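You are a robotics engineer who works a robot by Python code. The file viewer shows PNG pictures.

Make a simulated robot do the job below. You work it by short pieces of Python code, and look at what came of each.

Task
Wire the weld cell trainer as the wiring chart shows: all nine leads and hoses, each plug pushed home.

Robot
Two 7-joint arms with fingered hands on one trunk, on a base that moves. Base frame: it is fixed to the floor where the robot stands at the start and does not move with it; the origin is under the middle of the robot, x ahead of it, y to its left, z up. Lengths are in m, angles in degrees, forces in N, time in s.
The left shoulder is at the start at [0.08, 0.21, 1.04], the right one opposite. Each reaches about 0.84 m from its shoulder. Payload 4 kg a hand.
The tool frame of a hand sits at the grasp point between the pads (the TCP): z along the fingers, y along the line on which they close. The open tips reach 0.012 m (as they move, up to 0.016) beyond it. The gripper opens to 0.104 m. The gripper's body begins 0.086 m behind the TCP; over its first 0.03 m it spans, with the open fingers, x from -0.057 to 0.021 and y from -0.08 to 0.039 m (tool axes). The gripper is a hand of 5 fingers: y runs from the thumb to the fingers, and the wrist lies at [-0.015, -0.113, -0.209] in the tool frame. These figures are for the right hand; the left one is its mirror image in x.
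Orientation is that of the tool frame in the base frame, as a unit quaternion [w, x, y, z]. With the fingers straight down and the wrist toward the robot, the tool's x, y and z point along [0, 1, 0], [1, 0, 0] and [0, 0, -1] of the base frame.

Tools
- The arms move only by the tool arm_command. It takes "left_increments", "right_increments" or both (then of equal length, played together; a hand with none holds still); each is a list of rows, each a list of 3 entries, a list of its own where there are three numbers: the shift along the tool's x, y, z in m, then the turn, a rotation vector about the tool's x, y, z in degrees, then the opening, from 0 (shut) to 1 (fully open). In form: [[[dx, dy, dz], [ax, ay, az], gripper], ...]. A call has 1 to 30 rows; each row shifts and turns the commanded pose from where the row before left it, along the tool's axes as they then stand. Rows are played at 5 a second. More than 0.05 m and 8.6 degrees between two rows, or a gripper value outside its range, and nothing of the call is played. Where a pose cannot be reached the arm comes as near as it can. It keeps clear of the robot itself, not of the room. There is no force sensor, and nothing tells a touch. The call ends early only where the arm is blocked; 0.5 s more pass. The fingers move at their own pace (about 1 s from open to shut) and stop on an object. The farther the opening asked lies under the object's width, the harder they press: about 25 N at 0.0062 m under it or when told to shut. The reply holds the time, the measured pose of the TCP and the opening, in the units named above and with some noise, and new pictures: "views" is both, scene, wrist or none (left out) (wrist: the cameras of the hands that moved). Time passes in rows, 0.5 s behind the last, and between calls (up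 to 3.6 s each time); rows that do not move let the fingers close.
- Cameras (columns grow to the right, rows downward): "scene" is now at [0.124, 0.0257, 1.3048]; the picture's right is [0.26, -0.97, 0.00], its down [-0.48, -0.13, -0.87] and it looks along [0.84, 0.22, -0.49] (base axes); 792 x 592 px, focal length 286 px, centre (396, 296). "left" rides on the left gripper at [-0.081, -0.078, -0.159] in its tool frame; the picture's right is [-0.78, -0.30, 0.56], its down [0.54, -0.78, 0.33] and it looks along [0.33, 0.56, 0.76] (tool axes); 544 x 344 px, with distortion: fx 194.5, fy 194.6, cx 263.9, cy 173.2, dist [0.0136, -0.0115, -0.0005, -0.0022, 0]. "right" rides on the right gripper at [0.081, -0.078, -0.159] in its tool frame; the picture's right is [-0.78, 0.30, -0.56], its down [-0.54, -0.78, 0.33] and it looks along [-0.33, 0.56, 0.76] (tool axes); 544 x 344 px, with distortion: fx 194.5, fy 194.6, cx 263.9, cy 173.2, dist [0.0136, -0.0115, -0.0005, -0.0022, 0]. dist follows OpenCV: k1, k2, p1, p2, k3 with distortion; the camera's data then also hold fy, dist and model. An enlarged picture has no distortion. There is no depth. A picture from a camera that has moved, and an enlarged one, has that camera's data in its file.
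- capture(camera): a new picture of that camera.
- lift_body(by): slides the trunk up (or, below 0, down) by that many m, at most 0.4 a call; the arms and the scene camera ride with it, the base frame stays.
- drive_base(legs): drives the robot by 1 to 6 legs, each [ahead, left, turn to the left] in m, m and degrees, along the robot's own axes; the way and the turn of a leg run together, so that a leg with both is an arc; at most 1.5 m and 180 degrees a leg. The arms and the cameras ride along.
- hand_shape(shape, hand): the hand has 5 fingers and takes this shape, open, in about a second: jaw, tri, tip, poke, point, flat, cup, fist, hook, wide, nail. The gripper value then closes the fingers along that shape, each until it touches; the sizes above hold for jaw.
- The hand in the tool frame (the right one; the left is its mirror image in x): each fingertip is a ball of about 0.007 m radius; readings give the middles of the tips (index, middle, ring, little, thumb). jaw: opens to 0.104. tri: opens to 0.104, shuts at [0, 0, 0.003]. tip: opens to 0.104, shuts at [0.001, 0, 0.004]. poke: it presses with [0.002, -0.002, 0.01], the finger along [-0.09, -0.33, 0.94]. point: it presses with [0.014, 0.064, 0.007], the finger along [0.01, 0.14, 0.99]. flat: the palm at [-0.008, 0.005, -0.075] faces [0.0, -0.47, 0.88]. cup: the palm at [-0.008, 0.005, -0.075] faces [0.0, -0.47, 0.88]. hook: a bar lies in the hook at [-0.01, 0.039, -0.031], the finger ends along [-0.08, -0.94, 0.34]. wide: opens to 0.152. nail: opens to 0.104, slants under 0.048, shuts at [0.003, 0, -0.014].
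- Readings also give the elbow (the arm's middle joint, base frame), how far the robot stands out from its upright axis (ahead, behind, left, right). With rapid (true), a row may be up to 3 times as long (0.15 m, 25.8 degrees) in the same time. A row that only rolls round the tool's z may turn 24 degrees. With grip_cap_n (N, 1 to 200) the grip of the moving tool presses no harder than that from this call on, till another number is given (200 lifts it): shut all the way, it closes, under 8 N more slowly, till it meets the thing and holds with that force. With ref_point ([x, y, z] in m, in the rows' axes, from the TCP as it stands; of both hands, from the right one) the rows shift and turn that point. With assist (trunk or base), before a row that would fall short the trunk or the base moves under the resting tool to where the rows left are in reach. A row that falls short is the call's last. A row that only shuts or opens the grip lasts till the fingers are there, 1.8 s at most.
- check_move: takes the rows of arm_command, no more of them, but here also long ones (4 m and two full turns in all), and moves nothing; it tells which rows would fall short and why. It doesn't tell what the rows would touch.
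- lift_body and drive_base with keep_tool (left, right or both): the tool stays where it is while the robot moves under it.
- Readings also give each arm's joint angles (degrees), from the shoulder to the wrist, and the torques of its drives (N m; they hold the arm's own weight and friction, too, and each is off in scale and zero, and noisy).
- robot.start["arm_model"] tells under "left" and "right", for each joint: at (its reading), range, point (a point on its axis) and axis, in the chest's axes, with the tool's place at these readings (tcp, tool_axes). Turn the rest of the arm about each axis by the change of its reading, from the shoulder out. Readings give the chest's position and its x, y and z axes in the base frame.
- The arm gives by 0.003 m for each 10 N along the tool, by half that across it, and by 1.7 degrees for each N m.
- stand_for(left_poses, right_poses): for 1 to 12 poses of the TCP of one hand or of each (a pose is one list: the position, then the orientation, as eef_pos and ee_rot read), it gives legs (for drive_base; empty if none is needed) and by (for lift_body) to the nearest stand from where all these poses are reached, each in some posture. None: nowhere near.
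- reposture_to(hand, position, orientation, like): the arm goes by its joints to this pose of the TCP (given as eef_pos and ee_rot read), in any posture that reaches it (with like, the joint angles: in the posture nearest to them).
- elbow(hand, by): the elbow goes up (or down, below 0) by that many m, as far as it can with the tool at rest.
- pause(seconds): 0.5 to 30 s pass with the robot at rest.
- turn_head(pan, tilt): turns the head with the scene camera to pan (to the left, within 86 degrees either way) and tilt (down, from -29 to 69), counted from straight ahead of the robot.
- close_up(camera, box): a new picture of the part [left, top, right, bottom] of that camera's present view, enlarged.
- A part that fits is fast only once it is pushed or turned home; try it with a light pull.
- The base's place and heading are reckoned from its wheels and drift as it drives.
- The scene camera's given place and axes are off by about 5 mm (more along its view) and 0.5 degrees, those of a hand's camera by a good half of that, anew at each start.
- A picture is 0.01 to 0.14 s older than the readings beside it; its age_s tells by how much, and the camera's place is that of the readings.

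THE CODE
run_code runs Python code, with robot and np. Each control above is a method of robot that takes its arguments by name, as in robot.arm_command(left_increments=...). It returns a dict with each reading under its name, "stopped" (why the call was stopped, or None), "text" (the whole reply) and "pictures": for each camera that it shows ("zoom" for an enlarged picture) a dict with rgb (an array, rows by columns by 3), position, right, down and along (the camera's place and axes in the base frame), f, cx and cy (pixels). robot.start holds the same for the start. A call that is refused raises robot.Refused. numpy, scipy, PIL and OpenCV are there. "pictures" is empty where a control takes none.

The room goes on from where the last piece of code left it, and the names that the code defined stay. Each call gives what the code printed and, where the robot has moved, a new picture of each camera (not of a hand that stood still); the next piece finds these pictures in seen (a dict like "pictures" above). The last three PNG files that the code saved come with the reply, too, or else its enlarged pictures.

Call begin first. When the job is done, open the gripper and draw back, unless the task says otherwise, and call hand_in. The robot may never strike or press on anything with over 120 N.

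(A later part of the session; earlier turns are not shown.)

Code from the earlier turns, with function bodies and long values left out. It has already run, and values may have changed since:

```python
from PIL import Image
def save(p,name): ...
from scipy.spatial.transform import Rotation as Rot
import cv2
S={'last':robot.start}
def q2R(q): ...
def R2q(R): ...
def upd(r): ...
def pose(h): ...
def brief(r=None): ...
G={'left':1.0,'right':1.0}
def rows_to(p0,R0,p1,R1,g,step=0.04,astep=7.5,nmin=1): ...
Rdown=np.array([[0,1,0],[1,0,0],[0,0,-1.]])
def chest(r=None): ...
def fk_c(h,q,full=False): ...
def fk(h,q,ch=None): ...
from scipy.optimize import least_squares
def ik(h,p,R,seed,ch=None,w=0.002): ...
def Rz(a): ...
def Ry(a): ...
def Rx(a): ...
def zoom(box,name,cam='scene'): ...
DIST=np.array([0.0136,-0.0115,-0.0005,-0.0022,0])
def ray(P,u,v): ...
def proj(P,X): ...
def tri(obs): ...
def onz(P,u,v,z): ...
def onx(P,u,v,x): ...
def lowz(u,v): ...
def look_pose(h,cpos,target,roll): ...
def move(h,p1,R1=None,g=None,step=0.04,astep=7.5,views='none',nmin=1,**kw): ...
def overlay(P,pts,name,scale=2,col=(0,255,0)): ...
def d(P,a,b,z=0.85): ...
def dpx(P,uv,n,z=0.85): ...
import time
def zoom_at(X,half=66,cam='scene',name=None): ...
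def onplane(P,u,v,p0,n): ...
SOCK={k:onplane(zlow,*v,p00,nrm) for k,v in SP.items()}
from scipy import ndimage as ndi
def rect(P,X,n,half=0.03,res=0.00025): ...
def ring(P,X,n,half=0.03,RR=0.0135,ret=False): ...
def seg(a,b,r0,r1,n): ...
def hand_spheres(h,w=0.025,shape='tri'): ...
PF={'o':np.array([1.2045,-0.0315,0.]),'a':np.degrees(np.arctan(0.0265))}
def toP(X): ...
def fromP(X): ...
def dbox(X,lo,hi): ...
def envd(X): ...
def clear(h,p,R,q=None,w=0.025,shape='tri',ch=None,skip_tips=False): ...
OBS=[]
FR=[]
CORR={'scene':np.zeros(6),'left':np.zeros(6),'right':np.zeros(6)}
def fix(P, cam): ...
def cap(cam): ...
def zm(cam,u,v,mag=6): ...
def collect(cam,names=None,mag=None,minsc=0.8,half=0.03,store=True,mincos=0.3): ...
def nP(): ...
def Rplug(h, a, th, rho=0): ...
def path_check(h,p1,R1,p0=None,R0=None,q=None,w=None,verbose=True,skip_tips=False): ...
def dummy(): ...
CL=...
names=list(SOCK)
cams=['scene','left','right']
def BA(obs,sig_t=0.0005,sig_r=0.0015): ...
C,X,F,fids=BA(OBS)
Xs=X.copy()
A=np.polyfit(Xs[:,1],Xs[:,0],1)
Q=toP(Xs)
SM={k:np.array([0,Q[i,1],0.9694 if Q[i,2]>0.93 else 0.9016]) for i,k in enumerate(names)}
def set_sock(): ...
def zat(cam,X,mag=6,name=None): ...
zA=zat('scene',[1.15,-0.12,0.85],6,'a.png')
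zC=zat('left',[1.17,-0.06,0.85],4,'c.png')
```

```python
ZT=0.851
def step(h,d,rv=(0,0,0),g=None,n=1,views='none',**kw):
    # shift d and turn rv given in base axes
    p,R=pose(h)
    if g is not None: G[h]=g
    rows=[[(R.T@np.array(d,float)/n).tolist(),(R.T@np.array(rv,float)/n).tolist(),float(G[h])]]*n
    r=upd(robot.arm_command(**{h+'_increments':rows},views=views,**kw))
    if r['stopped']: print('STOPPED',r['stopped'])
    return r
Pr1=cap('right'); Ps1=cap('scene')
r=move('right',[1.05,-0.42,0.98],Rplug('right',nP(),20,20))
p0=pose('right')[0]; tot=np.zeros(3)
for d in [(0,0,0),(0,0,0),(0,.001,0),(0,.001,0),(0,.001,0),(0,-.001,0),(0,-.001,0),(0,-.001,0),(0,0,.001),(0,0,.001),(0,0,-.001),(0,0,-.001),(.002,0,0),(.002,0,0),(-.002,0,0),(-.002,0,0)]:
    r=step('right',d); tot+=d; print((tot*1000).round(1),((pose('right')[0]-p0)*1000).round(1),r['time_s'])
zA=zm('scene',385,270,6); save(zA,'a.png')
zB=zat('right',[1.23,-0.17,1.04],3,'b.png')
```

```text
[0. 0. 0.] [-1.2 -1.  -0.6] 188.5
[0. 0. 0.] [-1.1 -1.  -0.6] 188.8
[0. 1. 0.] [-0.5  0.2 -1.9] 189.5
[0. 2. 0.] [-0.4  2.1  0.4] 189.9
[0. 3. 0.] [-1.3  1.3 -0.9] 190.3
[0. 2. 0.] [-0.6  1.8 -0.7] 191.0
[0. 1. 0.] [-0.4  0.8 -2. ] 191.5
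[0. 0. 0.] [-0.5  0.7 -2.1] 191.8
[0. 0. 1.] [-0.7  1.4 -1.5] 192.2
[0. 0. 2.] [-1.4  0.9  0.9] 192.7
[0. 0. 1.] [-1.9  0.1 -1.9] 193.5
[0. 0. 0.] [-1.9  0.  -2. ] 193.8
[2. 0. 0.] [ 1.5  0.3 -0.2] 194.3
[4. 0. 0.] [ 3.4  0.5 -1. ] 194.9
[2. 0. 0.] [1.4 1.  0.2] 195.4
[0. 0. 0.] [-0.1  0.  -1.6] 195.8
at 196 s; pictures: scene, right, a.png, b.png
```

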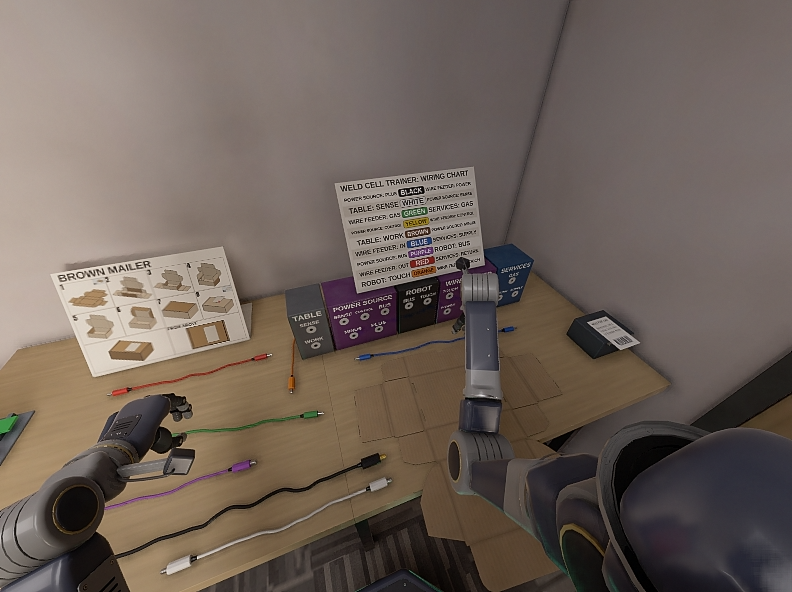

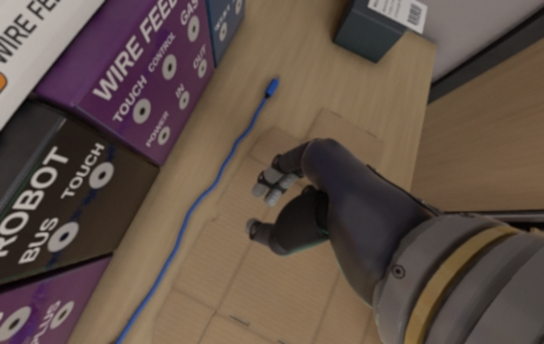

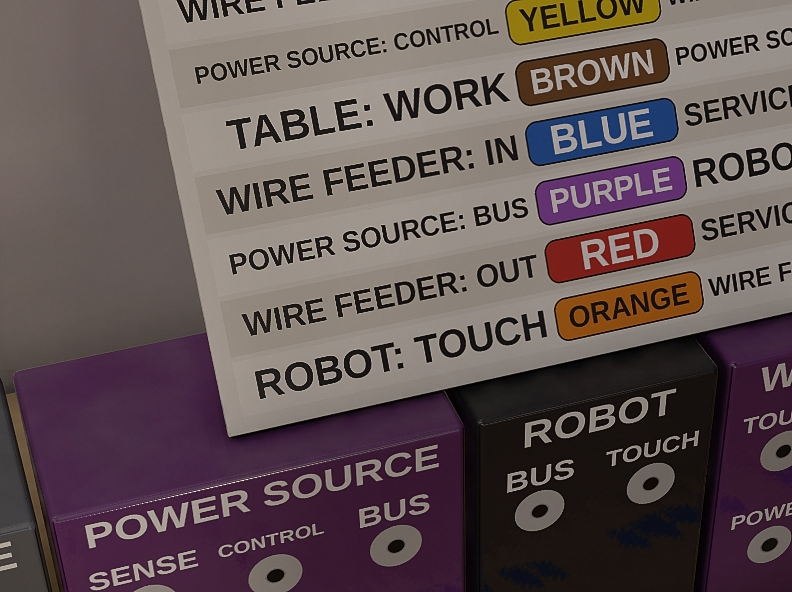

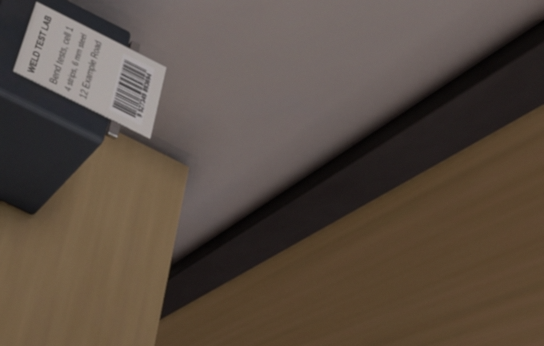

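```python
def oldcam(fid):
    o=[o for o in OBS if o['fid']==fid][0]; pos,M=o['raw']
    P=dict(position=pos,right=M[:,0],down=M[:,1],along=M[:,2],f=194.5,fy=194.6,cx=263.9,cy=173.2,dist=DIST); return fix(P,o['cam'])
X,e=tri([(zA,229,436),(oldcam(7),58,89)]); print('BL',toP(X),e)
X,e=tri([(Ps1,474,167.5),(oldcam(10),448,78)]); print('TR',toP(X),e)
print('panel top',toP(onplane(zA,53,520,PF['o'],nP())))
def campnp(obs,sr=0.001,st=0.003):
    # true camera pose (in the frame where the panel sits at PF) from ring sightings
    P=obs[0]['P']; M=np.c_[P['right'],P['down'],P['along']]; pos=P['position']
    X=np.array([SOCK[o['k']] for o in obs]); xy=np.array([o['xy'] for o in obs])
    def res(x):
        Y=(X-pos-x[:3])@(Rot.from_rotvec(x[3:]).as_matrix()@M)
        return np.r_[((Y[:,:2]/Y[:,2:]-xy)/0.0004).ravel(),x[:3]/st,x[3:]/sr]
    s=least_squares(res,np.zeros(6),x_scale=0.001,loss='soft_l1',f_scale=2)
    return s.x,np.abs(s.fun[:-6]).max()*0.4
def hand_pnp(h,names_=None,mincos=0.12,verbose=False,half=0.022):
    if names_ is None:
        p=pose(h)[0]; names_=sorted(SOCK,key=lambda k:np.linalg.norm(SOCK[k]-p))[:6]
    o=collect(h,names_,mag=4,store=False,mincos=mincos,half=half)
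    if not o: return None
    obs=list(o.values()); x,e=campnp(obs); P=obs[0]['P']; p,R=pose(h); dR=Rot.from_rotvec(x[3:]).as_matrix()
    pt=P['position']+x[:3]+dR@(p-P['position'])
    if verbose: print(list(o),'dp',((pt-p)*1000).round(1),'dR',np.degrees(x[3:]).round(2),'res mrad',round(e,2))
    return pt,dR@R
p0=hand_pnp('right',verbose=True)[0]; tot=np.zeros(3)
for d in [(0,0,0),(0,.001,0),(0,.001,0),(0,-.001,0),(0,-.001,0),(0,0,.001),(0,0,.001),(0,0,-.001),(0,0,-.001),(.002,0,0),(.002,0,0),(-.004,0,0)]:
    r=step('right',d); tot+=d; r=upd(robot.pause(seconds=0.5)); print((tot*1000).round(1),((hand_pnp('right')[0]-p0)*1000).round(1),((pose('right')[0]-p0)*1000).round(1))
dummy()
```

```text
BL [[ 0.0299 -0.1448  1.0376]] [0.0009907619077755931, 0.0009907619077757475]
TR [[ 0.1745 -0.5611  1.2976]] [0.0027108392879552383, 0.002710839287955325]
panel top [[-0.     -0.0566  1.0351]]
['R_BUS', 'R_TOUCH', 'WF_TOUCH', 'WF_POWER', 'WF_IN', 'WF_CONTROL'] dp [0.4 0.9 0.7] dR [ 0.01  0.01 -0.06] res mrad 0.4
[0. 0. 0.] [ 0.  -0.2  0.3] [-0.3 -1.  -0.5]
[0. 1. 0.] [-0.5 -0.4  0.6] [-2.   0.1 -0.2]
[0. 2. 0.] [-0.5  1.5 -0.2] [-0.5  0.5 -0.3]
[0. 1. 0.] [-3.5  2.5 -3.1] [-3.4  1.2 -2.6]
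[0. 0. 0.] [-3.5  2.5 -3. ] [-3.4  1.3 -2.5]
[0. 0. 1.] [ 0.3 -0.3  0.4] [-0.3  0.5  0.1]
[0. 0. 2.] [-0.4  1.6  0.6] [-1.1  0.8  0.6]
[0. 0. 1.] [ 0.6  1.1 -0.1] [-0.5  0.7 -1. ]
[0. 0. 0.] [0.7 1.1 0. ] [-0.4  0.7 -0.9]
[2. 0. 0.] [ 0.7 -0.4 -0.6] [ 0.6 -1.  -1.4]
[4. 0. 0.] [ 3.4  1.2 -0.5] [ 3.2  0.7 -1. ]
[0. 0. 0.] [-1.3 -0.2 -3. ] [-0.8  0.1 -1.3]
at 207 s; pictures: scene, x.png
```

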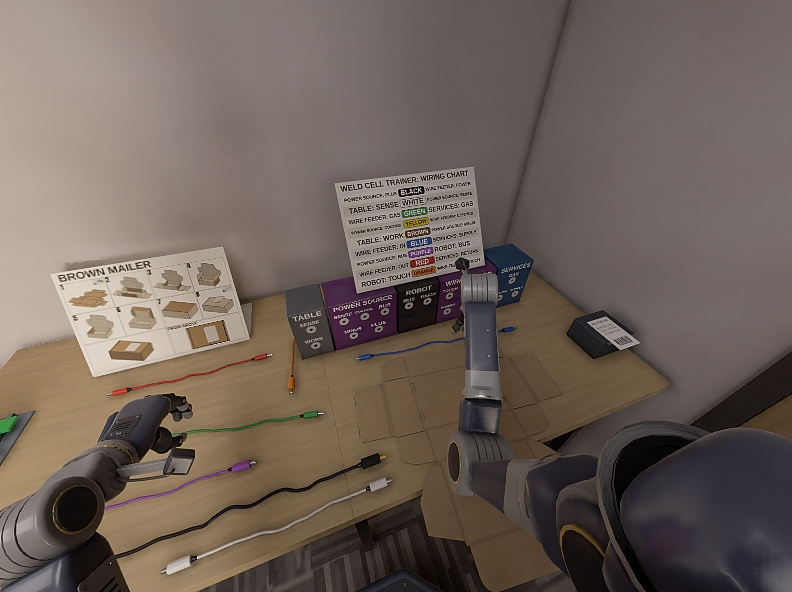

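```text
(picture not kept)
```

```python
def rep(tag,tot):
    pt,Rt_=hand_pnp('right'); print(tag,(tot*1000).round(1),'err',((pt-p0-tot)*1000).round(1),'rot',np.degrees(Rot.from_matrix(Rt_@Rr.T).as_rotvec()).round(2),S['last']['right_joint angles'],S['last']['chest position'][2],S['last']['time_s'])
p0,Rr=hand_pnp('right'); tot=np.zeros(3)
for i in range(3):
    r=upd(robot.pause(seconds=1.5)); rep('rest',tot)
for i in range(8):
    d=np.array([0.003,0,0]); r=step('right',d,n=3); tot+=d; rep('fwd',tot)
d=np.array([-0.024,0,0]); r=step('right',d,n=3); tot+=d; rep('back',tot)
for i in range(2):
    d=np.array([0.012,0,0]); r=step('right',d,n=8); tot+=d; rep('fwd',tot)
d=np.array([-0.024,0,0]); r=step('right',d,n=3); tot+=d; rep('back',tot)
for i in range(2):
    d=np.array([0.012,0,0]); r=step('right',d,n=8); tot+=d; rep('fwd',tot)
dummy()
```

```text
rest [0. 0. 0.] err [0.1 0.  0. ] rot [ 0.01 -0.   -0.01] [6.4, 35.3, 16.6, 84.5, -20.6, -95.5, 72.3] 1.2983 209.0
rest [0. 0. 0.] err [0.1 0.  0. ] rot [ 0.    0.   -0.01] [6.4, 35.3, 16.6, 84.5, -20.6, -95.5, 72.3] 1.2983 210.5
rest [0. 0. 0.] err [0.1 0.  0. ] rot [ 0.    0.   -0.01] [6.4, 35.3, 16.6, 84.5, -20.6, -95.5, 72.3] 1.2983 212.0
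fwd [3. 0. 0.] err [3.  0.6 0.8] rot [ 0.03 -0.02  0.05] [6.5, 35.9, 16.6, 83.4, -20.6, -95.0, 72.4] 1.2984 212.8
fwd [6. 0. 0.] err [0.1 2.2 1.6] rot [ 0.05 -0.02  0.05] [6.4, 36.2, 16.5, 83.0, -20.8, -94.9, 72.6] 1.2983 213.7
fwd [9. 0. 0.] err [-0.8  0.7  0.8] rot [0.03 0.03 0.03] [6.5, 36.6, 16.5, 82.4, -20.8, -94.8, 72.7] 1.2984 214.6
fwd [12.  0.  0.] err [0.3 1.1 3.3] rot [ 0.02 -0.01  0.01] [6.5, 37.0, 16.4, 81.7, -20.9, -94.4, 72.8] 1.2984 215.5
fwd [15.  0.  0.] err [-1.  -0.2  3.6] rot [ 0.05 -0.01  0.03] [6.7, 37.6, 16.4, 80.9, -21.0, -94.2, 72.8] 1.2983 216.5
fwd [18.  0.  0.] err [-0.1  0.6  3.3] rot [-0.03 -0.02  0.15] [6.6, 38.1, 16.3, 80.2, -21.2, -94.1, 73.1] 1.2984 217.5
fwd [21.  0.  0.] err [-1.9 -0.7  1.7] rot [-0.02  0.02  0.07] [6.6, 38.4, 16.3, 79.5, -21.2, -93.7, 73.3] 1.2983 218.3
fwd [24.  0.  0.] err [-1.5 -1.1  3.3] rot [ 0.02 -0.    0.02] [6.6, 38.8, 16.2, 78.9, -21.3, -93.5, 73.4] 1.2984 219.0
back [-0.  0.  0.] err [-0.8  0.3  2.5] rot [0.03 0.02 0.01] [6.4, 35.2, 16.8, 84.7, -20.5, -95.5, 72.1] 1.2984 220.0
fwd [12.  0.  0.] err [-0.8  1.9  3.9] rot [-0.05  0.03 -0.02] [6.4, 37.0, 16.5, 82.0, -21.0, -94.8, 72.8] 1.2983 221.9
fwd [24.  0.  0.] err [0.8 1.2 3.2] rot [ 0.04 -0.    0.03] [6.4, 38.7, 16.3, 79.0, -21.4, -93.6, 73.5] 1.2984 224.0
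back [-0.  0.  0.] err [-0.7  2.2  2.7] rot [0.01 0.   0.05] [6.1, 35.1, 16.8, 84.8, -20.6, -95.5, 72.3] 1.2983 224.9
fwd [12.  0.  0.] err [-1.9  0.7  3.8] rot [0.04 0.04 0.03] [6.2, 36.9, 16.6, 82.2, -21.1, -94.8, 72.7] 1.2984 226.8
fwd [24.  0.  0.] err [-1.5  0.9  3.6] rot [ 0.06 -0.01  0.03] [6.4, 38.8, 16.4, 79.0, -21.5, -93.6, 73.4] 1.2984 228.5
at 229 s; pictures: scene, right, x.png
```

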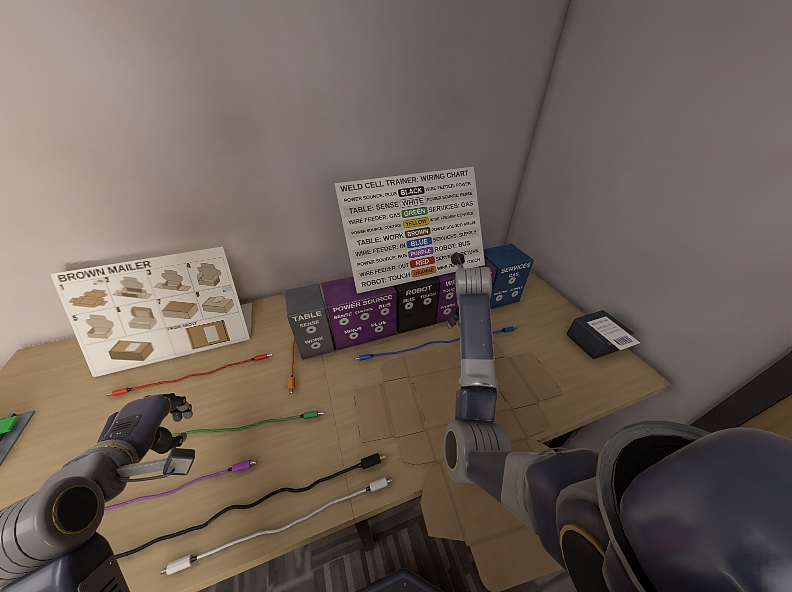

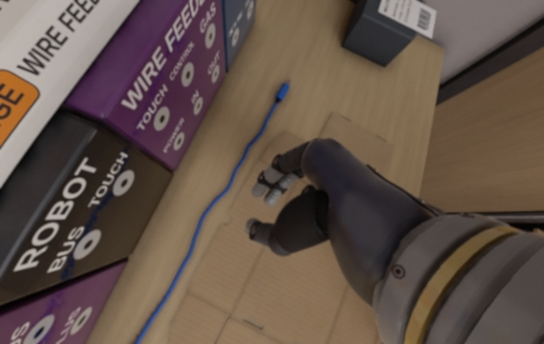

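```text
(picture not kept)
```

```python
PLUGGED={}
def dseg(X,a,b):
    a=np.array(a);b=np.array(b);t=np.clip((X-a)@(b-a)/((b-a)@(b-a)),0,1); return np.linalg.norm(X-a-t[:,None]*(b-a),axis=1)
def envd(X):
    Q=toP(X); D={}
    D['table']=dbox(Q,[-0.44,-0.95,0.79],[0.36,0.9,ZT])
    D['card']=dbox(Q,[-0.62,-0.65,0.83],[-0.085,-0.06,ZT+0.004])
    D['panel']=dbox(Q,[0,-0.755,0.8],[0.12,0.05,1.036])
    c=np.array([0.03,0,1.037]); u=np.array([0.145,0,0.26]); L=np.linalg.norm(u); u/=L; n=np.array([u[2],0,-u[0]])
    D['chart']=dbox(np.c_[(Q-c)@u,Q[:,1],(Q-c)@n],[0,-0.565,0],[L,-0.14,0.008])
    D['post']=np.minimum(dbox(Q,[0.12,-0.24,0.8],[0.16,-0.2,1.25]),dbox(Q,[0.12,-0.51,0.8],[0.16,-0.47,1.25]))
    D['wall']=np.minimum(0.345-Q[:,0],Q[:,1]+0.93)
    D['sign']=dbox(Q,[0.12,0.2,0.8],[0.3,0.62,1.09])
    D['printer']=dbox(Q,[-0.38,-0.9,0.8],[-0.2,-0.73,0.93])
    if PLUGGED: D['plugs']=np.min([dseg(Q,SM[k],SM[k]-[0.045,0,0])-0.011 for k in PLUGGED],axis=0)
    return D
CMD={}
def cmd_reset(h=None):
    for k in ([h] if h else ['left','right']): p,R=pose(k); CMD[k]=[p,R,1]
cmd_reset()
def cmd_learn(h):
    p,R=pose(h); c=CMD[h]; e=p-c[0]
    if np.linalg.norm(e)>0.008: print('aim reset, off by',(e*1000).round(1)); cmd_reset(h); return
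    c[2]=min(c[2]+1,6); c[0]=c[0]+e/c[2]
    c[1]=Rot.from_rotvec(Rot.from_matrix(R@c[1].T).as_rotvec()*0.4).as_matrix()@c[1]
def play(h,wps,views='none',learn=True,**kw):
    # wps: list of (p,R,g,step,astep)
    p0,R0=CMD[h][:2]; rows=[]
    for p,R,g,st,ast in wps:
        rows+=rows_to(p0,R0,np.array(p,float),R,g,st,ast); p0,R0=np.array(p,float),R; G[h]=g
    for i in range(0,len(rows),30):
        r=upd(robot.arm_command(**{h+'_increments':rows[i:i+30]},views=views,**kw))
        if r['stopped']: print('STOPPED',r['stopped']); cmd_reset(h); return r
    CMD[h][0],CMD[h][1]=p0,R0
    if learn: cmd_learn(h)
    return r
def move(h,p1=None,R1=None,g=None,step=0.03,astep=7.0,**kw):
    return play(h,[(CMD[h][0] if p1 is None else p1,CMD[h][1] if R1 is None else R1,G[h] if g is None else g,step,astep)],**kw)
def shift(h,d,**kw): return move(h,CMD[h][0]+np.array(d,float),**kw)
def grip(h,g,**kw):
    G[h]=g; return upd(robot.arm_command(**{h+'_increments':[[[0,0,0],[0,0,0],float(g)]]},views='none',**kw))
def shape(h,s):
    r=upd(robot.hand_shape(shape=s,hand=h)); G[h]=1.0; return r
def safe(h,p,R,lim=0.015,**kw):
    p=np.array(p,float); q,e,c=path_check(h,p,R,*CMD[h][:2],verbose=False)
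    if e>0.002 or c<lim:
        path_check(h,p,R,*CMD[h][:2]); raise Exception('not safe: err %.4f clear %.3f'%(e,c))
    return move(h,p,R,**kw)
def gpose(h,F,a,th=20,rho=0,back=0.021):
    R=Rplug(h,a,th,rho); a=np.array(a)/np.linalg.norm(a)
    return np.array(F)-back*a-R@[0,0,0.0035],R
KIND={'hose':dict(L=0.036,D=0.016,l=0.014,r=0.003),'sig':dict(L=0.036,D=0.018,l=0.012,r=0.004),'pow':dict(L=0.040,D=0.024,l=0.014,r=0.005)}
zA=zat('scene',[1.15,-0.15,0.86],6)
r=safe('right',[1.05,-0.25,1.0],Ry(-10)@Rdown)
r=shape('right','tip'); r=grip('right',0.3)
save(zA,'a.png')
```

```text
at 234 s; pictures: scene, right, a.png
```

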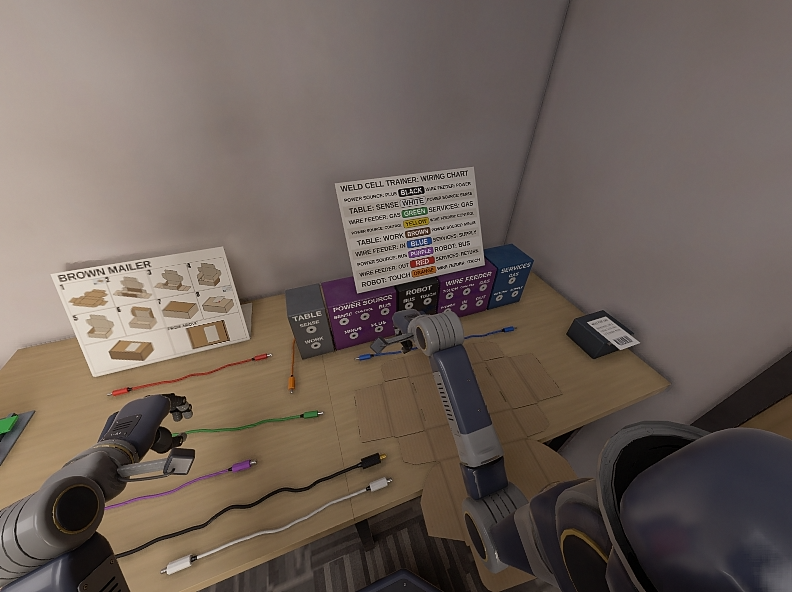

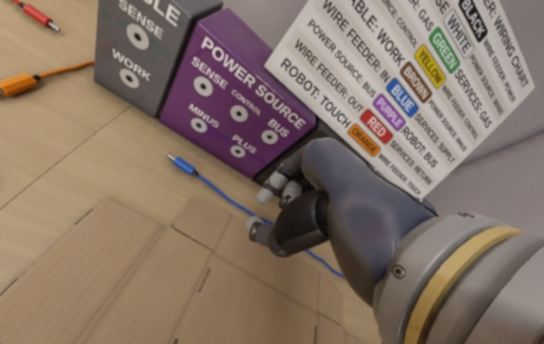

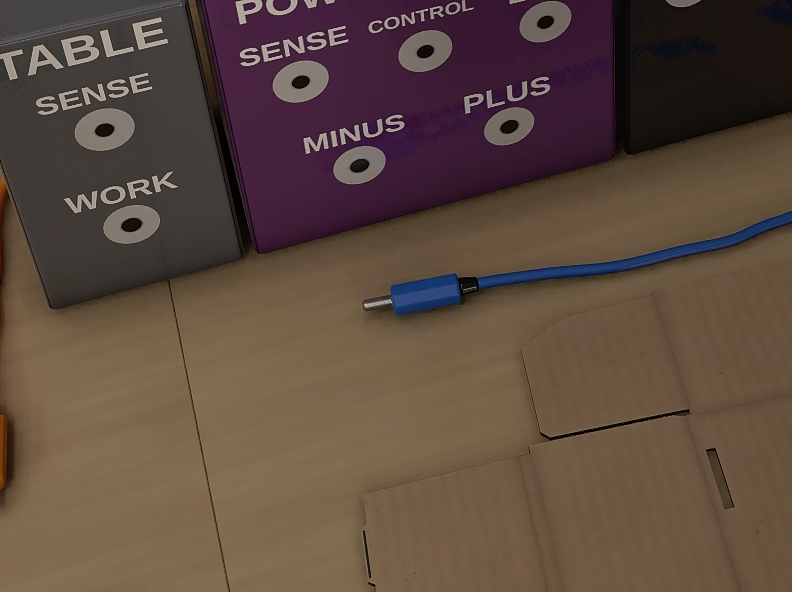

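```python
from scipy.spatial import ConvexHull
def frame_of(a,phi=0):
    a=np.array(a,float);a/=np.linalg.norm(a); up=np.array([0,0,1.]) if abs(a[2])<0.95 else np.array([1.,0,0])
    s=np.cross(up,a); s/=np.linalg.norm(s); return np.c_[a,s,np.cross(a,s)]@Rx(phi)
def parts(K):
    t=np.radians(22.5+45*np.arange(8)); Rb=K['D']/2/np.cos(np.radians(22.5))*0.99
    body=np.array([[s,rr*np.cos(x),rr*np.sin(x)] for s,rr in ((-0.0006,Rb),(-K['L']+0.0006,Rb),(0,Rb-0.0007),(-K['L'],Rb-0.0007)) for x in t])
    t=np.linspace(0,2*np.pi,32,endpoint=False); r=K['r']; e=K.get('e',0.6)*r
    pin=np.array([[s,rr*np.cos(x),rr*np.sin(x)] for s,rr in ((0,r),(K['l']-e,r),(K['l']-0.3*e,r-0.3*e),(K['l'],r-e)) for x in t])
    boot=np.array([[s,rr*np.cos(x),rr*np.sin(x)] for s,rr in ((-K['L'],K['D']*0.3),(-K['L']-0.010,K['D']*0.22)) for x in t])
    return body,pin,boot
HUE={'red':(2,9,140),'orange':(14,6,190),'yellow':(25,6,170),'green':(62,16,90),'blue':(108,12,110),'purple':(143,12,80),'brown':(9,6,130)}
def plugness(rgb,col):
    hsv=cv2.cvtColor(cv2.GaussianBlur(rgb,(0,0),1.0),cv2.COLOR_RGB2HSV).astype(np.float32)
    if col in HUE:
        h0,dh,s0=HUE[col]; d=np.abs((hsv[...,0]-h0+90)%180-90)
        return np.clip(1.5-d/dh,0,1)*np.clip((hsv[...,1]-s0+30)/40,0,1)
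    if col=='black': return np.clip((62-hsv[...,2])/15,0,1)
    return np.clip((62-hsv[...,1])/20,0,1)*np.clip((hsv[...,2]-70)/30,0,1)
def hull(P,X):
    uv=proj(P,X); i=ConvexHull(uv).vertices; return i,uv
def inside(uv,poly,m=0): 
    c=poly.astype(np.float32).reshape(-1,1,2); return np.array([cv2.pointPolygonTest(c,(float(u),float(v)),True)>-m for u,v in uv])
def samples(P,F,M,K):
    ps=parts(K); H=[hull(P,F+p@M.T) for p in ps]; out=[]
    for j in (0,1):
        idx,uv=H[j]; L=[];N=[]
        for a,b in zip(idx,np.roll(idx,-1)):
            d=uv[b]-uv[a]; ln=np.linalg.norm(d)
            if ln<0.3: continue
            n=int(ln/3+np.random.RandomState(a).rand())
            for t in (np.arange(n)+0.5)/max(n,1): L.append(ps[j][a]*(1-t)+ps[j][b]*t); N.append([d[1]/ln,-d[0]/ln])
        if not L: continue
        L=np.array(L);N=np.array(N); u=proj(P,F+L@M.T); keep=np.ones(len(L),bool)
        for k in range(3):
            if k!=j: keep&=~inside(u,H[k][1][H[k][0]],2)
        out.append((L[keep],N[keep],np.full(keep.sum(),j)))
    return [np.concatenate(x) for x in zip(*out)]
def occl(P,X,sph):
    if sph is None: return np.zeros(len(X),bool)
    o=P['position']; d=X-o; D=np.linalg.norm(d,axis=1); d/=D[:,None]; c=sph[:,:3]-o
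    t=d@c.T; dist=np.sqrt(np.maximum((c**2).sum(1)[None]-t**2,0))
    return ((dist<sph[:,3][None]+0.0008)&(t<D[:,None]+0.012)).any(1)
def finger_sph(h):
    p,R=pose(h); ft=np.array(S['last'][h+'_fingertips']); sh=S['last'][h+'_shape']; s=[]; m=1 if h=='right' else -1
    for i in ([0,1] if sh=='tri' else [0]): s+=seg(ft[i],ft[i]+[0,0.012,-0.012],0.007,0.008,5)+seg(ft[i]+[0,0.012,-0.012],ft[i]+[0,0.02,-0.034],0.008,0.009,5)
    s+=seg(ft[4],ft[4]+[0,-0.008,-0.018],0.0073,0.009,6)+seg(ft[4]+[0,-0.008,-0.018],[0.003*m,-0.04,-0.05],0.009,0.011,8)+seg([0.003*m,-0.037,-0.06],[0.003*m,-0.03,-0.095],0.014,0.014,5)
    s=np.array(s); return np.c_[p+s[:,:3]@R.T,s[:,3]]
def fitplug(views,F,a,K,col,phi=0,sig=(0.004,0.004,0.004,0.15,0.15,0.3),sph=None,wins=(2.5,1.6,1.0,0.6,0.4),dims=False,M0=None):
    F0=np.array(F,float); M0=frame_of(a,phi) if M0 is None else M0; x=np.zeros(10); sig=np.r_[sig,[0.002 if dims else 1e-6]*4]
    pre=[(cv2.GaussianBlur(cv2.cvtColor(P['rgb'],cv2.COLOR_RGB2LAB).astype(np.float32)*[0.7,1.5,1.5],(0,0),1.0),plugness(P['rgb'],col)) for P in views]
    def un(x): return F0+M0@x[:3],M0@Rot.from_rotvec([x[5],x[3],x[4]]).as_matrix(),dict(K,L=K['L']+x[6],D=K['D']+x[7],l=K['l']+x[8],r=K['r']+x[9])
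    for w in wins:
        F,M,K1=un(x); con=[]
        for P,(lab,pl) in zip(views,pre):
            L,N,J=samples(P,F,M,K1); X=F+L@M.T; u=proj(P,X); mmpx=((F-P['position'])@P['along'])/P['f']*1000
            H,W=pl.shape; ok=~occl(P,X,sph)&(u[:,0]>5)&(u[:,0]<W-5)&(u[:,1]>5)&(u[:,1]<H-5); L,N,J,u=L[ok],N[ok],J[ok],u[ok]
            if len(L)==0: continue
            wp=max(w/mmpx,1.5); t=np.arange(-wp*1.5-4,wp*1.5+4.01,0.5); xy=u[:,None]+t[None,:,None]*N[:,None]-0.5
            cs=[xy[...,1],xy[...,0]]
            pr=np.stack([ndi.map_coordinates(lab[...,c],cs,order=1,mode='nearest') for c in range(3)],-1); g=np.linalg.norm(np.gradient(pr,axis=1),axis=2)*2
            pp=ndi.map_coordinates(pl,cs,order=1,mode='nearest'); cw=np.clip(np.roll(pp,5,1)-np.roll(pp,-5,1),0,1)
            sc=np.sqrt(g)*np.where(J[:,None]==0,0.08+cw,0.6)*np.exp(-0.5*(t/wp)**2); sc[:,:6]=0; sc[:,-6:]=0
            i=sc.argmax(1); ar=np.arange(len(i))
            for _ in range(2): i=np.clip(i+np.argmax(np.c_[g[ar,i-1],g[ar,i],g[ar,i+1]],1)-1,2,len(t)-3)
            wt=np.clip(sc.max(1)/1.5,0,1)*(g[ar,i]>1.5)
            con.append((P,L,N,J,u+t[i][:,None]*N,wt,mmpx,K1))
        def res(x):
            F,M,K2=un(x); out=[]
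            for P,L,N,J,e,wt,mmpx,K1 in con:
                Ls=L*np.where(J[:,None]==0,[K2['L']/K1['L']]+[K2['D']/K1['D']]*2,[K2['l']/K1['l']]+[K2['r']/K1['r']]*2)
                d=((proj(P,F+Ls@M.T)-e)*N).sum(1)/max(0.8,w/mmpx/4); out.append(wt*np.sign(d)*np.sqrt(np.log1p(d*d))*0.7)
            return np.r_[np.concatenate(out),x/sig]
        s=least_squares(res,x,x_scale=sig,max_nfev=15); x=s.x
    F,M,K1=un(x)
    q=[(int((np.abs(((proj(c[0],F+c[1]@M.T)-c[4])*c[2]).sum(1))<1.2)[c[5]>0.3].sum()),len(c[1])) for c in con]
    return dict(F=F,M=M,a=M[:,0],K=K1,tip=F+M[:,0]*K1['l'],q=q)
def draw(P,f,size=330,mm=80):
    c=proj(P,f['F']-f['a']*0.012)[0]; pxm=P['f']/((f['F']-P['position'])@P['along'])/1000; sc=size/(mm*pxm)
    A=np.array([[sc,0,size/2-sc*(c[0]-.5)],[0,sc,size/2-sc*(c[1]-.5)]]); im=cv2.warpAffine(P['rgb'],A,(size,size),flags=cv2.INTER_CUBIC)
    im=(255*(im/255.)**0.75).astype(np.uint8)
    for p in parts(f['K'])[:2]:
        i,uv=hull(P,f['F']+p@f['M'].T); poly=(uv[i]-c)*sc+size/2
        for a,b in zip(poly,np.roll(poly,-1,0)):
            n=max(1,int(np.linalg.norm(b-a)/4))
            for t in np.arange(n)/n:
                u,v=np.round(a+(b-a)*t).astype(int)
                if 0<=u<size and 0<=v<size: im[v,u]=(0,255,255)
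    return im
def show(views,f,name='a.png',size=400,mm=80): Image.fromarray(np.hstack([draw(P,f,size,mm) for P in views])).save(name)
def init2(P,tip,rear,kind,z=None):
    K=KIND[kind]; z=(z or ZT)+K['D']/2; A=onz(P,*tip,z); B=onz(P,*rear,z); a=(A-B)/np.linalg.norm(A-B)
    return (A+B)/2+a*(K['L']-K['l'])/2,a
F,a=init2(zA,(363,305),(461,289),'hose'); zB=zat('right',F,6)
t=time.time(); f=fitplug([zA,zB],F,a,KIND['hose'],'blue',dims=True); print(time.time()-t,F,a,f)
show([zA,zB],f)
```

```text
0.9626173973083496 [ 1.1492 -0.1478  0.859 ] [0.117  0.9931 0.    ] {'F': array([ 1.1573, -0.1463,  0.8488]), 'M': array([[ 0.1081, -0.9928,  0.052 ],
       [ 0.9937,  0.1094,  0.0235],
       [-0.029 ,  0.0491,  0.9984]]), 'a': array([ 0.1081,  0.9937, -0.029 ]), 'K': {'L': np.float64(0.03457899062085104), 'D': np.float64(0.015262180567805489), 'l': np.float64(0.013142861312189013), 'r': np.float64(0.0009054644782247761)}, 'tip': array([ 1.1587, -0.1333,  0.8484]), 'q': [(55, 69), (130, 133)]}
at 234 s; pictures: a.png
```

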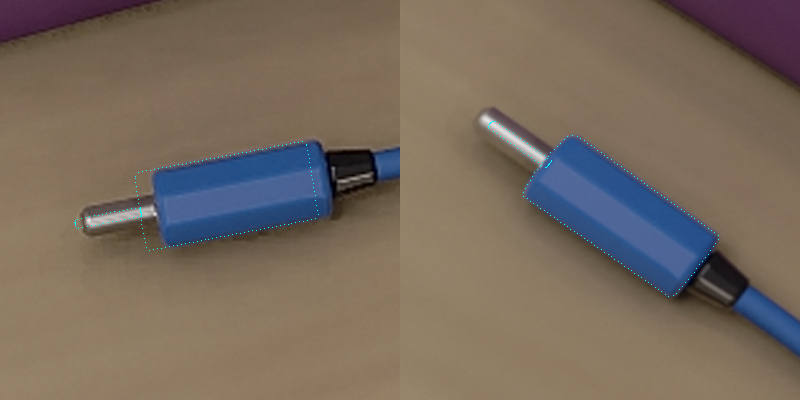

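```python
def fitplug(views,F,a,K,col,phi=0,sig=(0.004,0.004,0.004,0.15,0.15,0.3),sph=None,wins=(2.5,2.0,1.4,1.0,0.6,0.4),dims=False,M0=None,vs=0.001):
    F0=np.array(F,float); M0=frame_of(a,phi) if M0 is None else M0; nv=len(views)
    sig=np.r_[sig,[0.002 if dims else 1e-6]*3,0.0004 if dims else 1e-6,1e-6,1e-6,[vs]*(2*nv-2)]; x=np.zeros(len(sig))
    pre=[(cv2.GaussianBlur(cv2.cvtColor(P['rgb'],cv2.COLOR_RGB2LAB).astype(np.float32)*[0.6,1.6,1.6],(0,0),1.0),plugness(P['rgb'],col)) for P in views]
    def un(x): return F0+M0@x[:3],M0@Rot.from_rotvec([x[5],x[3],x[4]]).as_matrix(),dict(K,L=K['L']+x[6],D=K['D']+x[7],l=K['l']+x[8],r=K['r']+x[9])
    def sh(i,x): P=views[i]; return x[10+2*i]*P['right']+x[11+2*i]*P['down']
    for w in wins:
        Fb,M,K1=un(x); con=[]
        for iv,(P,(lab,pl)) in enumerate(zip(views,pre)):
            F=Fb+sh(iv,x)
            L,N,J=samples(P,F,M,K1); X=F+L@M.T; u=proj(P,X); mmpx=((F-P['position'])@P['along'])/P['f']*1000
            H,W=pl.shape; ok=~occl(P,X,sph)&(u[:,0]>5)&(u[:,0]<W-5)&(u[:,1]>5)&(u[:,1]<H-5)&((J==0)|(w<=1.0)); L,N,J,u=L[ok],N[ok],J[ok],u[ok]
            if len(L)==0: continue
            wp=max(w/mmpx,1.5); t=np.arange(-wp*1.8-4,wp*1.8+4.01,0.5); xy=u[:,None]+t[None,:,None]*N[:,None]-0.5
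            cs=[xy[...,1],xy[...,0]]
            pr=np.stack([ndi.map_coordinates(lab[...,c],cs,order=1,mode='nearest') for c in range(3)],-1); g=np.linalg.norm(np.gradient(pr,axis=1),axis=2)*2
            pp=ndi.map_coordinates(pl,cs,order=1,mode='nearest'); cw=np.clip(np.roll(pp,5,1)-np.roll(pp,-5,1),0,1)
            sc=np.sqrt(np.minimum(g,12))*np.where(J[:,None]==0,(0.05+cw)*np.exp(-0.5*(t/wp)**2),0.45*np.exp(-0.5*(t/wp*1.4)**2)); sc[:,:6]=0; sc[:,-6:]=0
            i=np.clip(sc.argmax(1),2,len(t)-3); ar=np.arange(len(i))
            for _ in range(2): i=np.clip(i+np.argmax(np.c_[g[ar,i-1],g[ar,i],g[ar,i+1]],1)-1,2,len(t)-3)
            wt=np.clip(sc.max(1)/1.8,0,1)*(g[ar,i]>1.2)
            con.append((P,L,N,J,u+t[i][:,None]*N,wt,mmpx,K1,iv))
        def res(x):
            F,M,K2=un(x); out=[]
            for P,L,N,J,e,wt,mmpx,K1,iv in con:
                Ls=L*np.where(J[:,None]==0,[K2['L']/K1['L']]+[K2['D']/K1['D']]*2,[K2['l']/K1['l']]+[K2['r']/K1['r']]*2)
                d=((proj(P,F+sh(iv,x)+Ls@M.T)-e)*N).sum(1)/max(0.9,w/mmpx/2.5); out.append(wt*np.sign(d)*np.sqrt(np.log1p(d*d))*(0.6 if w<1.1 else 1.0))
            return np.r_[np.concatenate(out),x/sig]
        s=least_squares(res,x,x_scale=sig,max_nfev=15); x=s.x
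    F,M,K1=un(x)
    q=[(int((np.abs(((proj(c[0],F+sh(c[8],x)+c[1]@M.T)-c[4])*c[2]).sum(1))<1.3)[c[5]>0.3].sum()),len(c[1])) for c in con]
    return dict(F=F,M=M,a=M[:,0],K={k:round(float(v),5) for k,v in K1.items()},tip=F+M[:,0]*K1['l'],q=q,sh=[sh(i,x) for i in range(nv)])
def show(views,f,name='a.png',size=380,mm=75): Image.fromarray(np.hstack([draw(P,dict(f,F=f['F']+s),size,mm) for P,s in zip(views,f['sh'])])).save(name)
TSIG=(0.004,0.004,0.0005,0.02,0.15,0.1)
f=fitplug([zB,zA],F,a,KIND['hose'],'blue',dims=True,sig=TSIG); print(f)
show([zB,zA],f)
```

```text
{'F': array([ 1.1499, -0.1468,  0.859 ]), 'M': array([[ 0.0896, -0.996 ,  0.0048],
       [ 0.996 ,  0.0896,  0.0062],
       [-0.0066,  0.0042,  1.    ]]), 'a': array([ 0.0896,  0.996 , -0.0066]), 'K': {'L': 0.03354, 'D': 0.01459, 'l': 0.01426, 'r': 0.00304}, 'tip': array([ 1.1512, -0.1326,  0.8589]), 'q': [(132, 137), (68, 70)], 'sh': [array([0., 0., 0.]), array([-0.0008, -0.0016, -0.0003])]}
at 234 s; pictures: a.png
```

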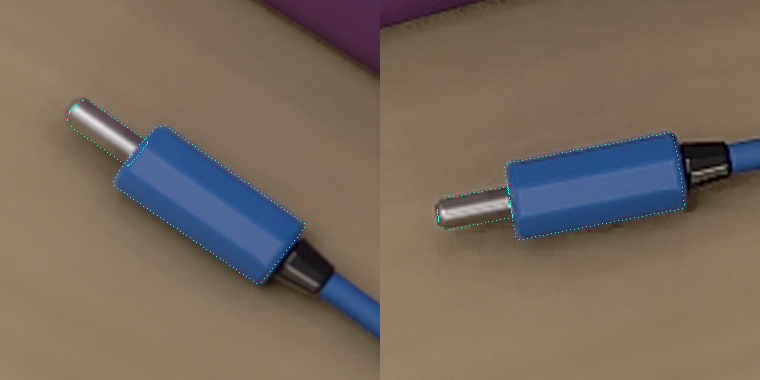

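```python
KIND['hose']=dict(L=0.034,D=0.0148,l=0.0145,r=0.003,e=0.5)
F=f['F'].copy(); a=f['a'].copy(); a[2]=0; F[2]=ZT+0.0078
pg,Rg=gpose('right',F,a,25,-3,0.019)
q,e,_=ik('right',pg,Rg,S['last']['right_joint angles']); print(pg,q,e,clear('right',pg,Rg,q,0.028,'tip'))
r=grip('right',0.27); print(r['right_grip_width'],r['right_fingertips'])
r=safe('right',pg+[-0.02,0,0.06],Rg,lim=0.01)
r=move('right',pg+[-0.002,0,0.025],Rg,step=0.01); brief()
zB=zat('right',F,4,'a.png')
```

```text
[ 1.1479 -0.1672  0.862 ] [ -1.3892  31.9978   3.3421  55.358   20.5893 -45.5376   3.8897] 3.116171078301539e-05 {'table': 0.0, 'card': 0.001, 'panel': 0.013, 'chart': 0.101, 'post': 0.142, 'wall': 0.358, 'sign': 0.361, 'printer': 0.473}
0.031 [[0.0005, 0.0207, 0.0037], [-0.0088, -0.0033, -0.047], [-0.0253, -0.0067, -0.0547], [-0.0361, -0.0078, -0.0619], [0.0003, -0.0218, 0.0038]]
stopped None; time_s 237.9; robot x, y, heading [0.4858, -0.0621, 1.9]; chest position [0.49, -0.0611, 1.298]; head pan, tilt [-20.1, 40.0]; 
left [0.9511, 0.202, 1.051] [0.124, 0.698, 0.695, 0.121] w 0.0209 tri q [7.6, 5.4, 8.0, 125.9, 14.9, -76.1, -14.0] elb [0.5702, 0.1501, 0.9983]
right [1.1475, -0.1673, 0.8878] [-0.126, 0.715, 0.663, 0.18] w 0.031 tip q [0.1, 31.6, 1.1, 60.8, 20.3, -49.8, 6.5] elb [0.7157, -0.2646, 1.0313]
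at 238 s; pictures: scene, right, a.png
```

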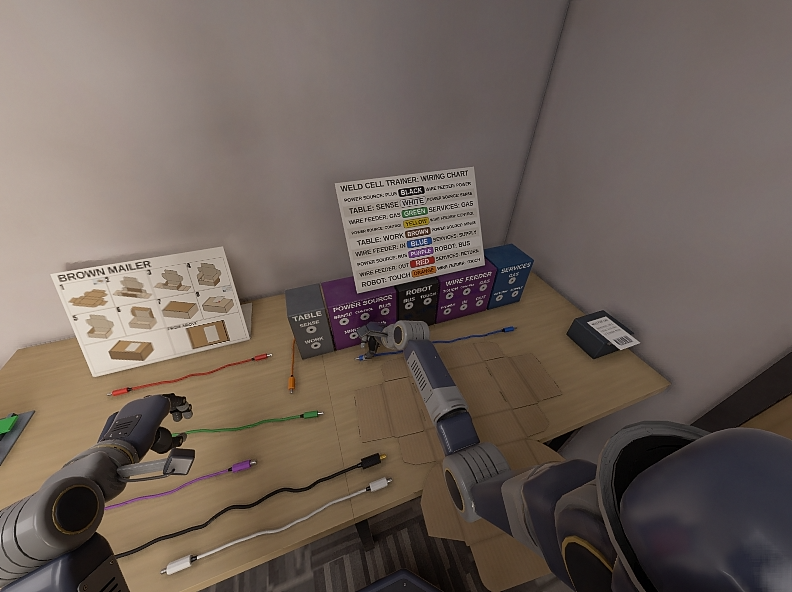

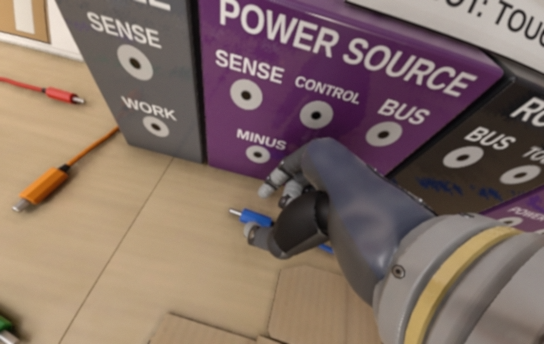

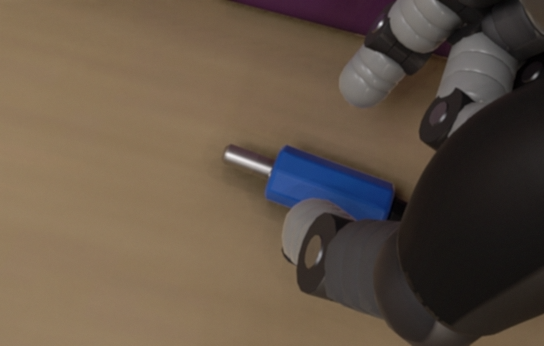

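```python
f=fitplug([zB],f['F'],f['a'],KIND['hose'],'blue',sig=TSIG,sph=finger_sph('right')); print(f['F'],f['a'],f['q'])
F=f['F'].copy(); F[2]=ZT+0.0078
pg,Rg=gpose('right',F,a,25,-3,0.019)
r=move('right',pg,Rg,step=0.007); print(pose('right')[0]-pg)
r=grip('right',0.0); print(r['right_grip_width'],r['right_fingertips'])
z1=zat('right',F,6)
r=shift('right',[-0.01,0,0.03],step=0.008); print(r['right_grip_width'],r['right_fingertips'])
z2=zat('right',pose('right')[0],6)
Image.fromarray(np.hstack([z1['rgb'],z2['rgb']])).save('a.png')
z3=zat('left',pose('right')[0],6,'b.png')
```

```text
[ 1.1502 -0.1478  0.8589] [ 0.0914  0.9958 -0.0095] [(85, 103)]
[0.0014 0.0002 0.002 ]
0.0107 [[0.0015, 0.0113, 0.0038], [-0.0091, -0.0033, -0.0525], [-0.025, -0.0077, -0.0599], [-0.0368, -0.0075, -0.0664], [-0.0001, -0.0121, 0.0027]]
0.012 [[0.0011, 0.0119, 0.004], [-0.0088, -0.0033, -0.0593], [-0.0246, -0.0042, -0.066], [-0.0368, -0.006, -0.0693], [0.0009, -0.0119, 0.0025]]
at 242 s; pictures: scene, right, a.png, b.png
```

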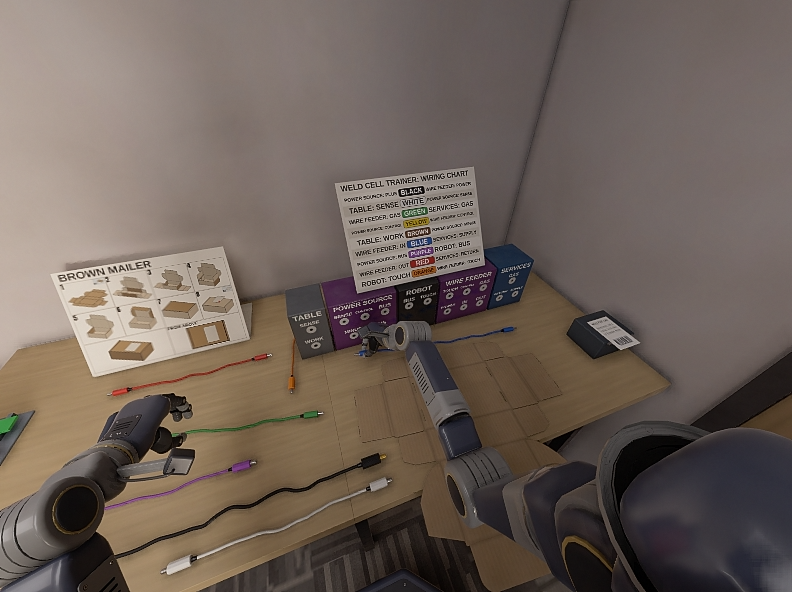

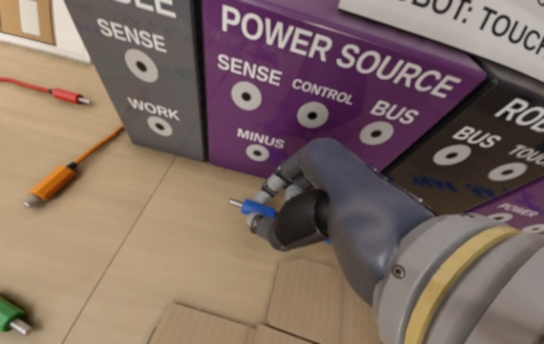

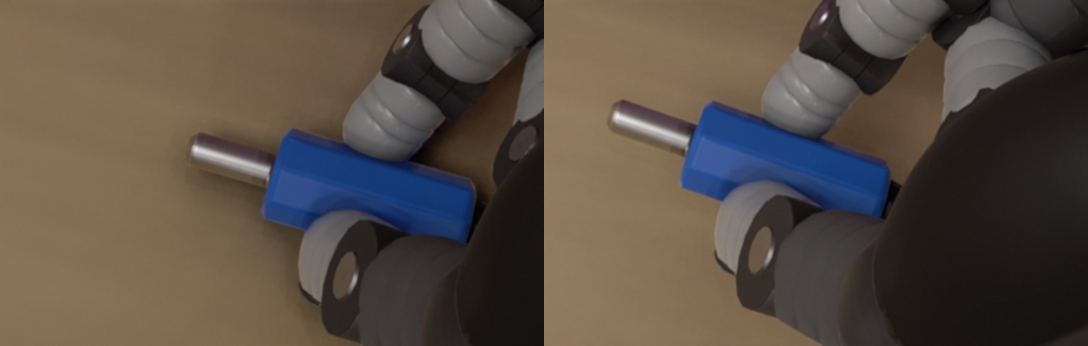

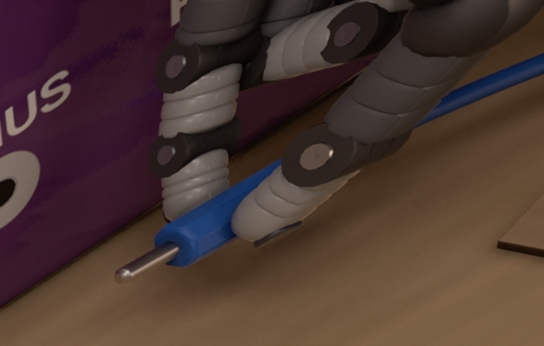

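```python
INH={}; HELD={}
def nominal(h,th,back,kind,col):
    p,R=pose(h); t=np.radians(th); m=1 if h=='right' else -1
    at=np.array([m*np.cos(t),0,np.sin(t)]); ut=np.array([m*np.sin(t),0,-np.cos(t)])
    INH[h]=(np.array([0,0,0.0035])+back*at,np.c_[at,np.cross(ut,at),ut]); HELD[h]=(kind,col)
def inhand(h,others=(),name='a.png',sig=(0.003,0.0012,0.003,0.15,0.15,0.15),store=True,dims=False):
    p,R=pose(h); Ft,Mt=INH[h]; kind,col=HELD[h]; F=p+R@Ft; M=R@Mt; c=F-M[:,0]*0.008
    vs=[zat(h,c,6)]+[zat(o,c,6) for o in others]
    f=fitplug(vs,F,M[:,0],KIND[kind],col,M0=M,sig=sig,sph=finger_sph(h),dims=dims,vs=0.0006)
    Fn,Mn=R.T@(f['F']-p),R.T@f['M']; at=Mn[:,0]
    print('in hand F',(Fn*1000).round(1),'theta %.1f yaw %.1f'%(np.degrees(np.arctan2(at[2],abs(at[0]))),np.degrees(np.arcsin(at[1]))),'moved',((Fn+at*0.013-Ft-Mt[:,0]*0.013)*1000).round(1),f['q'],f['K'] if dims else '')
    if store: INH[h]=(Fn,Mn)
    if name: show(vs,f,name)
    return f
nominal('right',25,0.019,'hose','blue')
f=inhand('right',['left'],'a.png')
r=safe('right',[1.05,-0.25,1.12],CMD['right'][1]); print(r['right_grip_width'])
f=inhand('right',[],'b.png')
```

```text
in hand F [16.8 -0.4 13.6] theta 25.9 yaw 0.4 moved [-0.5 -0.3  2.3] [(125, 146), (70, 108)] 
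0.0
in hand F [16.8 -0.4 13.7] theta 25.9 yaw 0.5 moved [-0.  0.  0.] [(0, 139)]
at 245 s; pictures: scene, right, a.png, b.png
```

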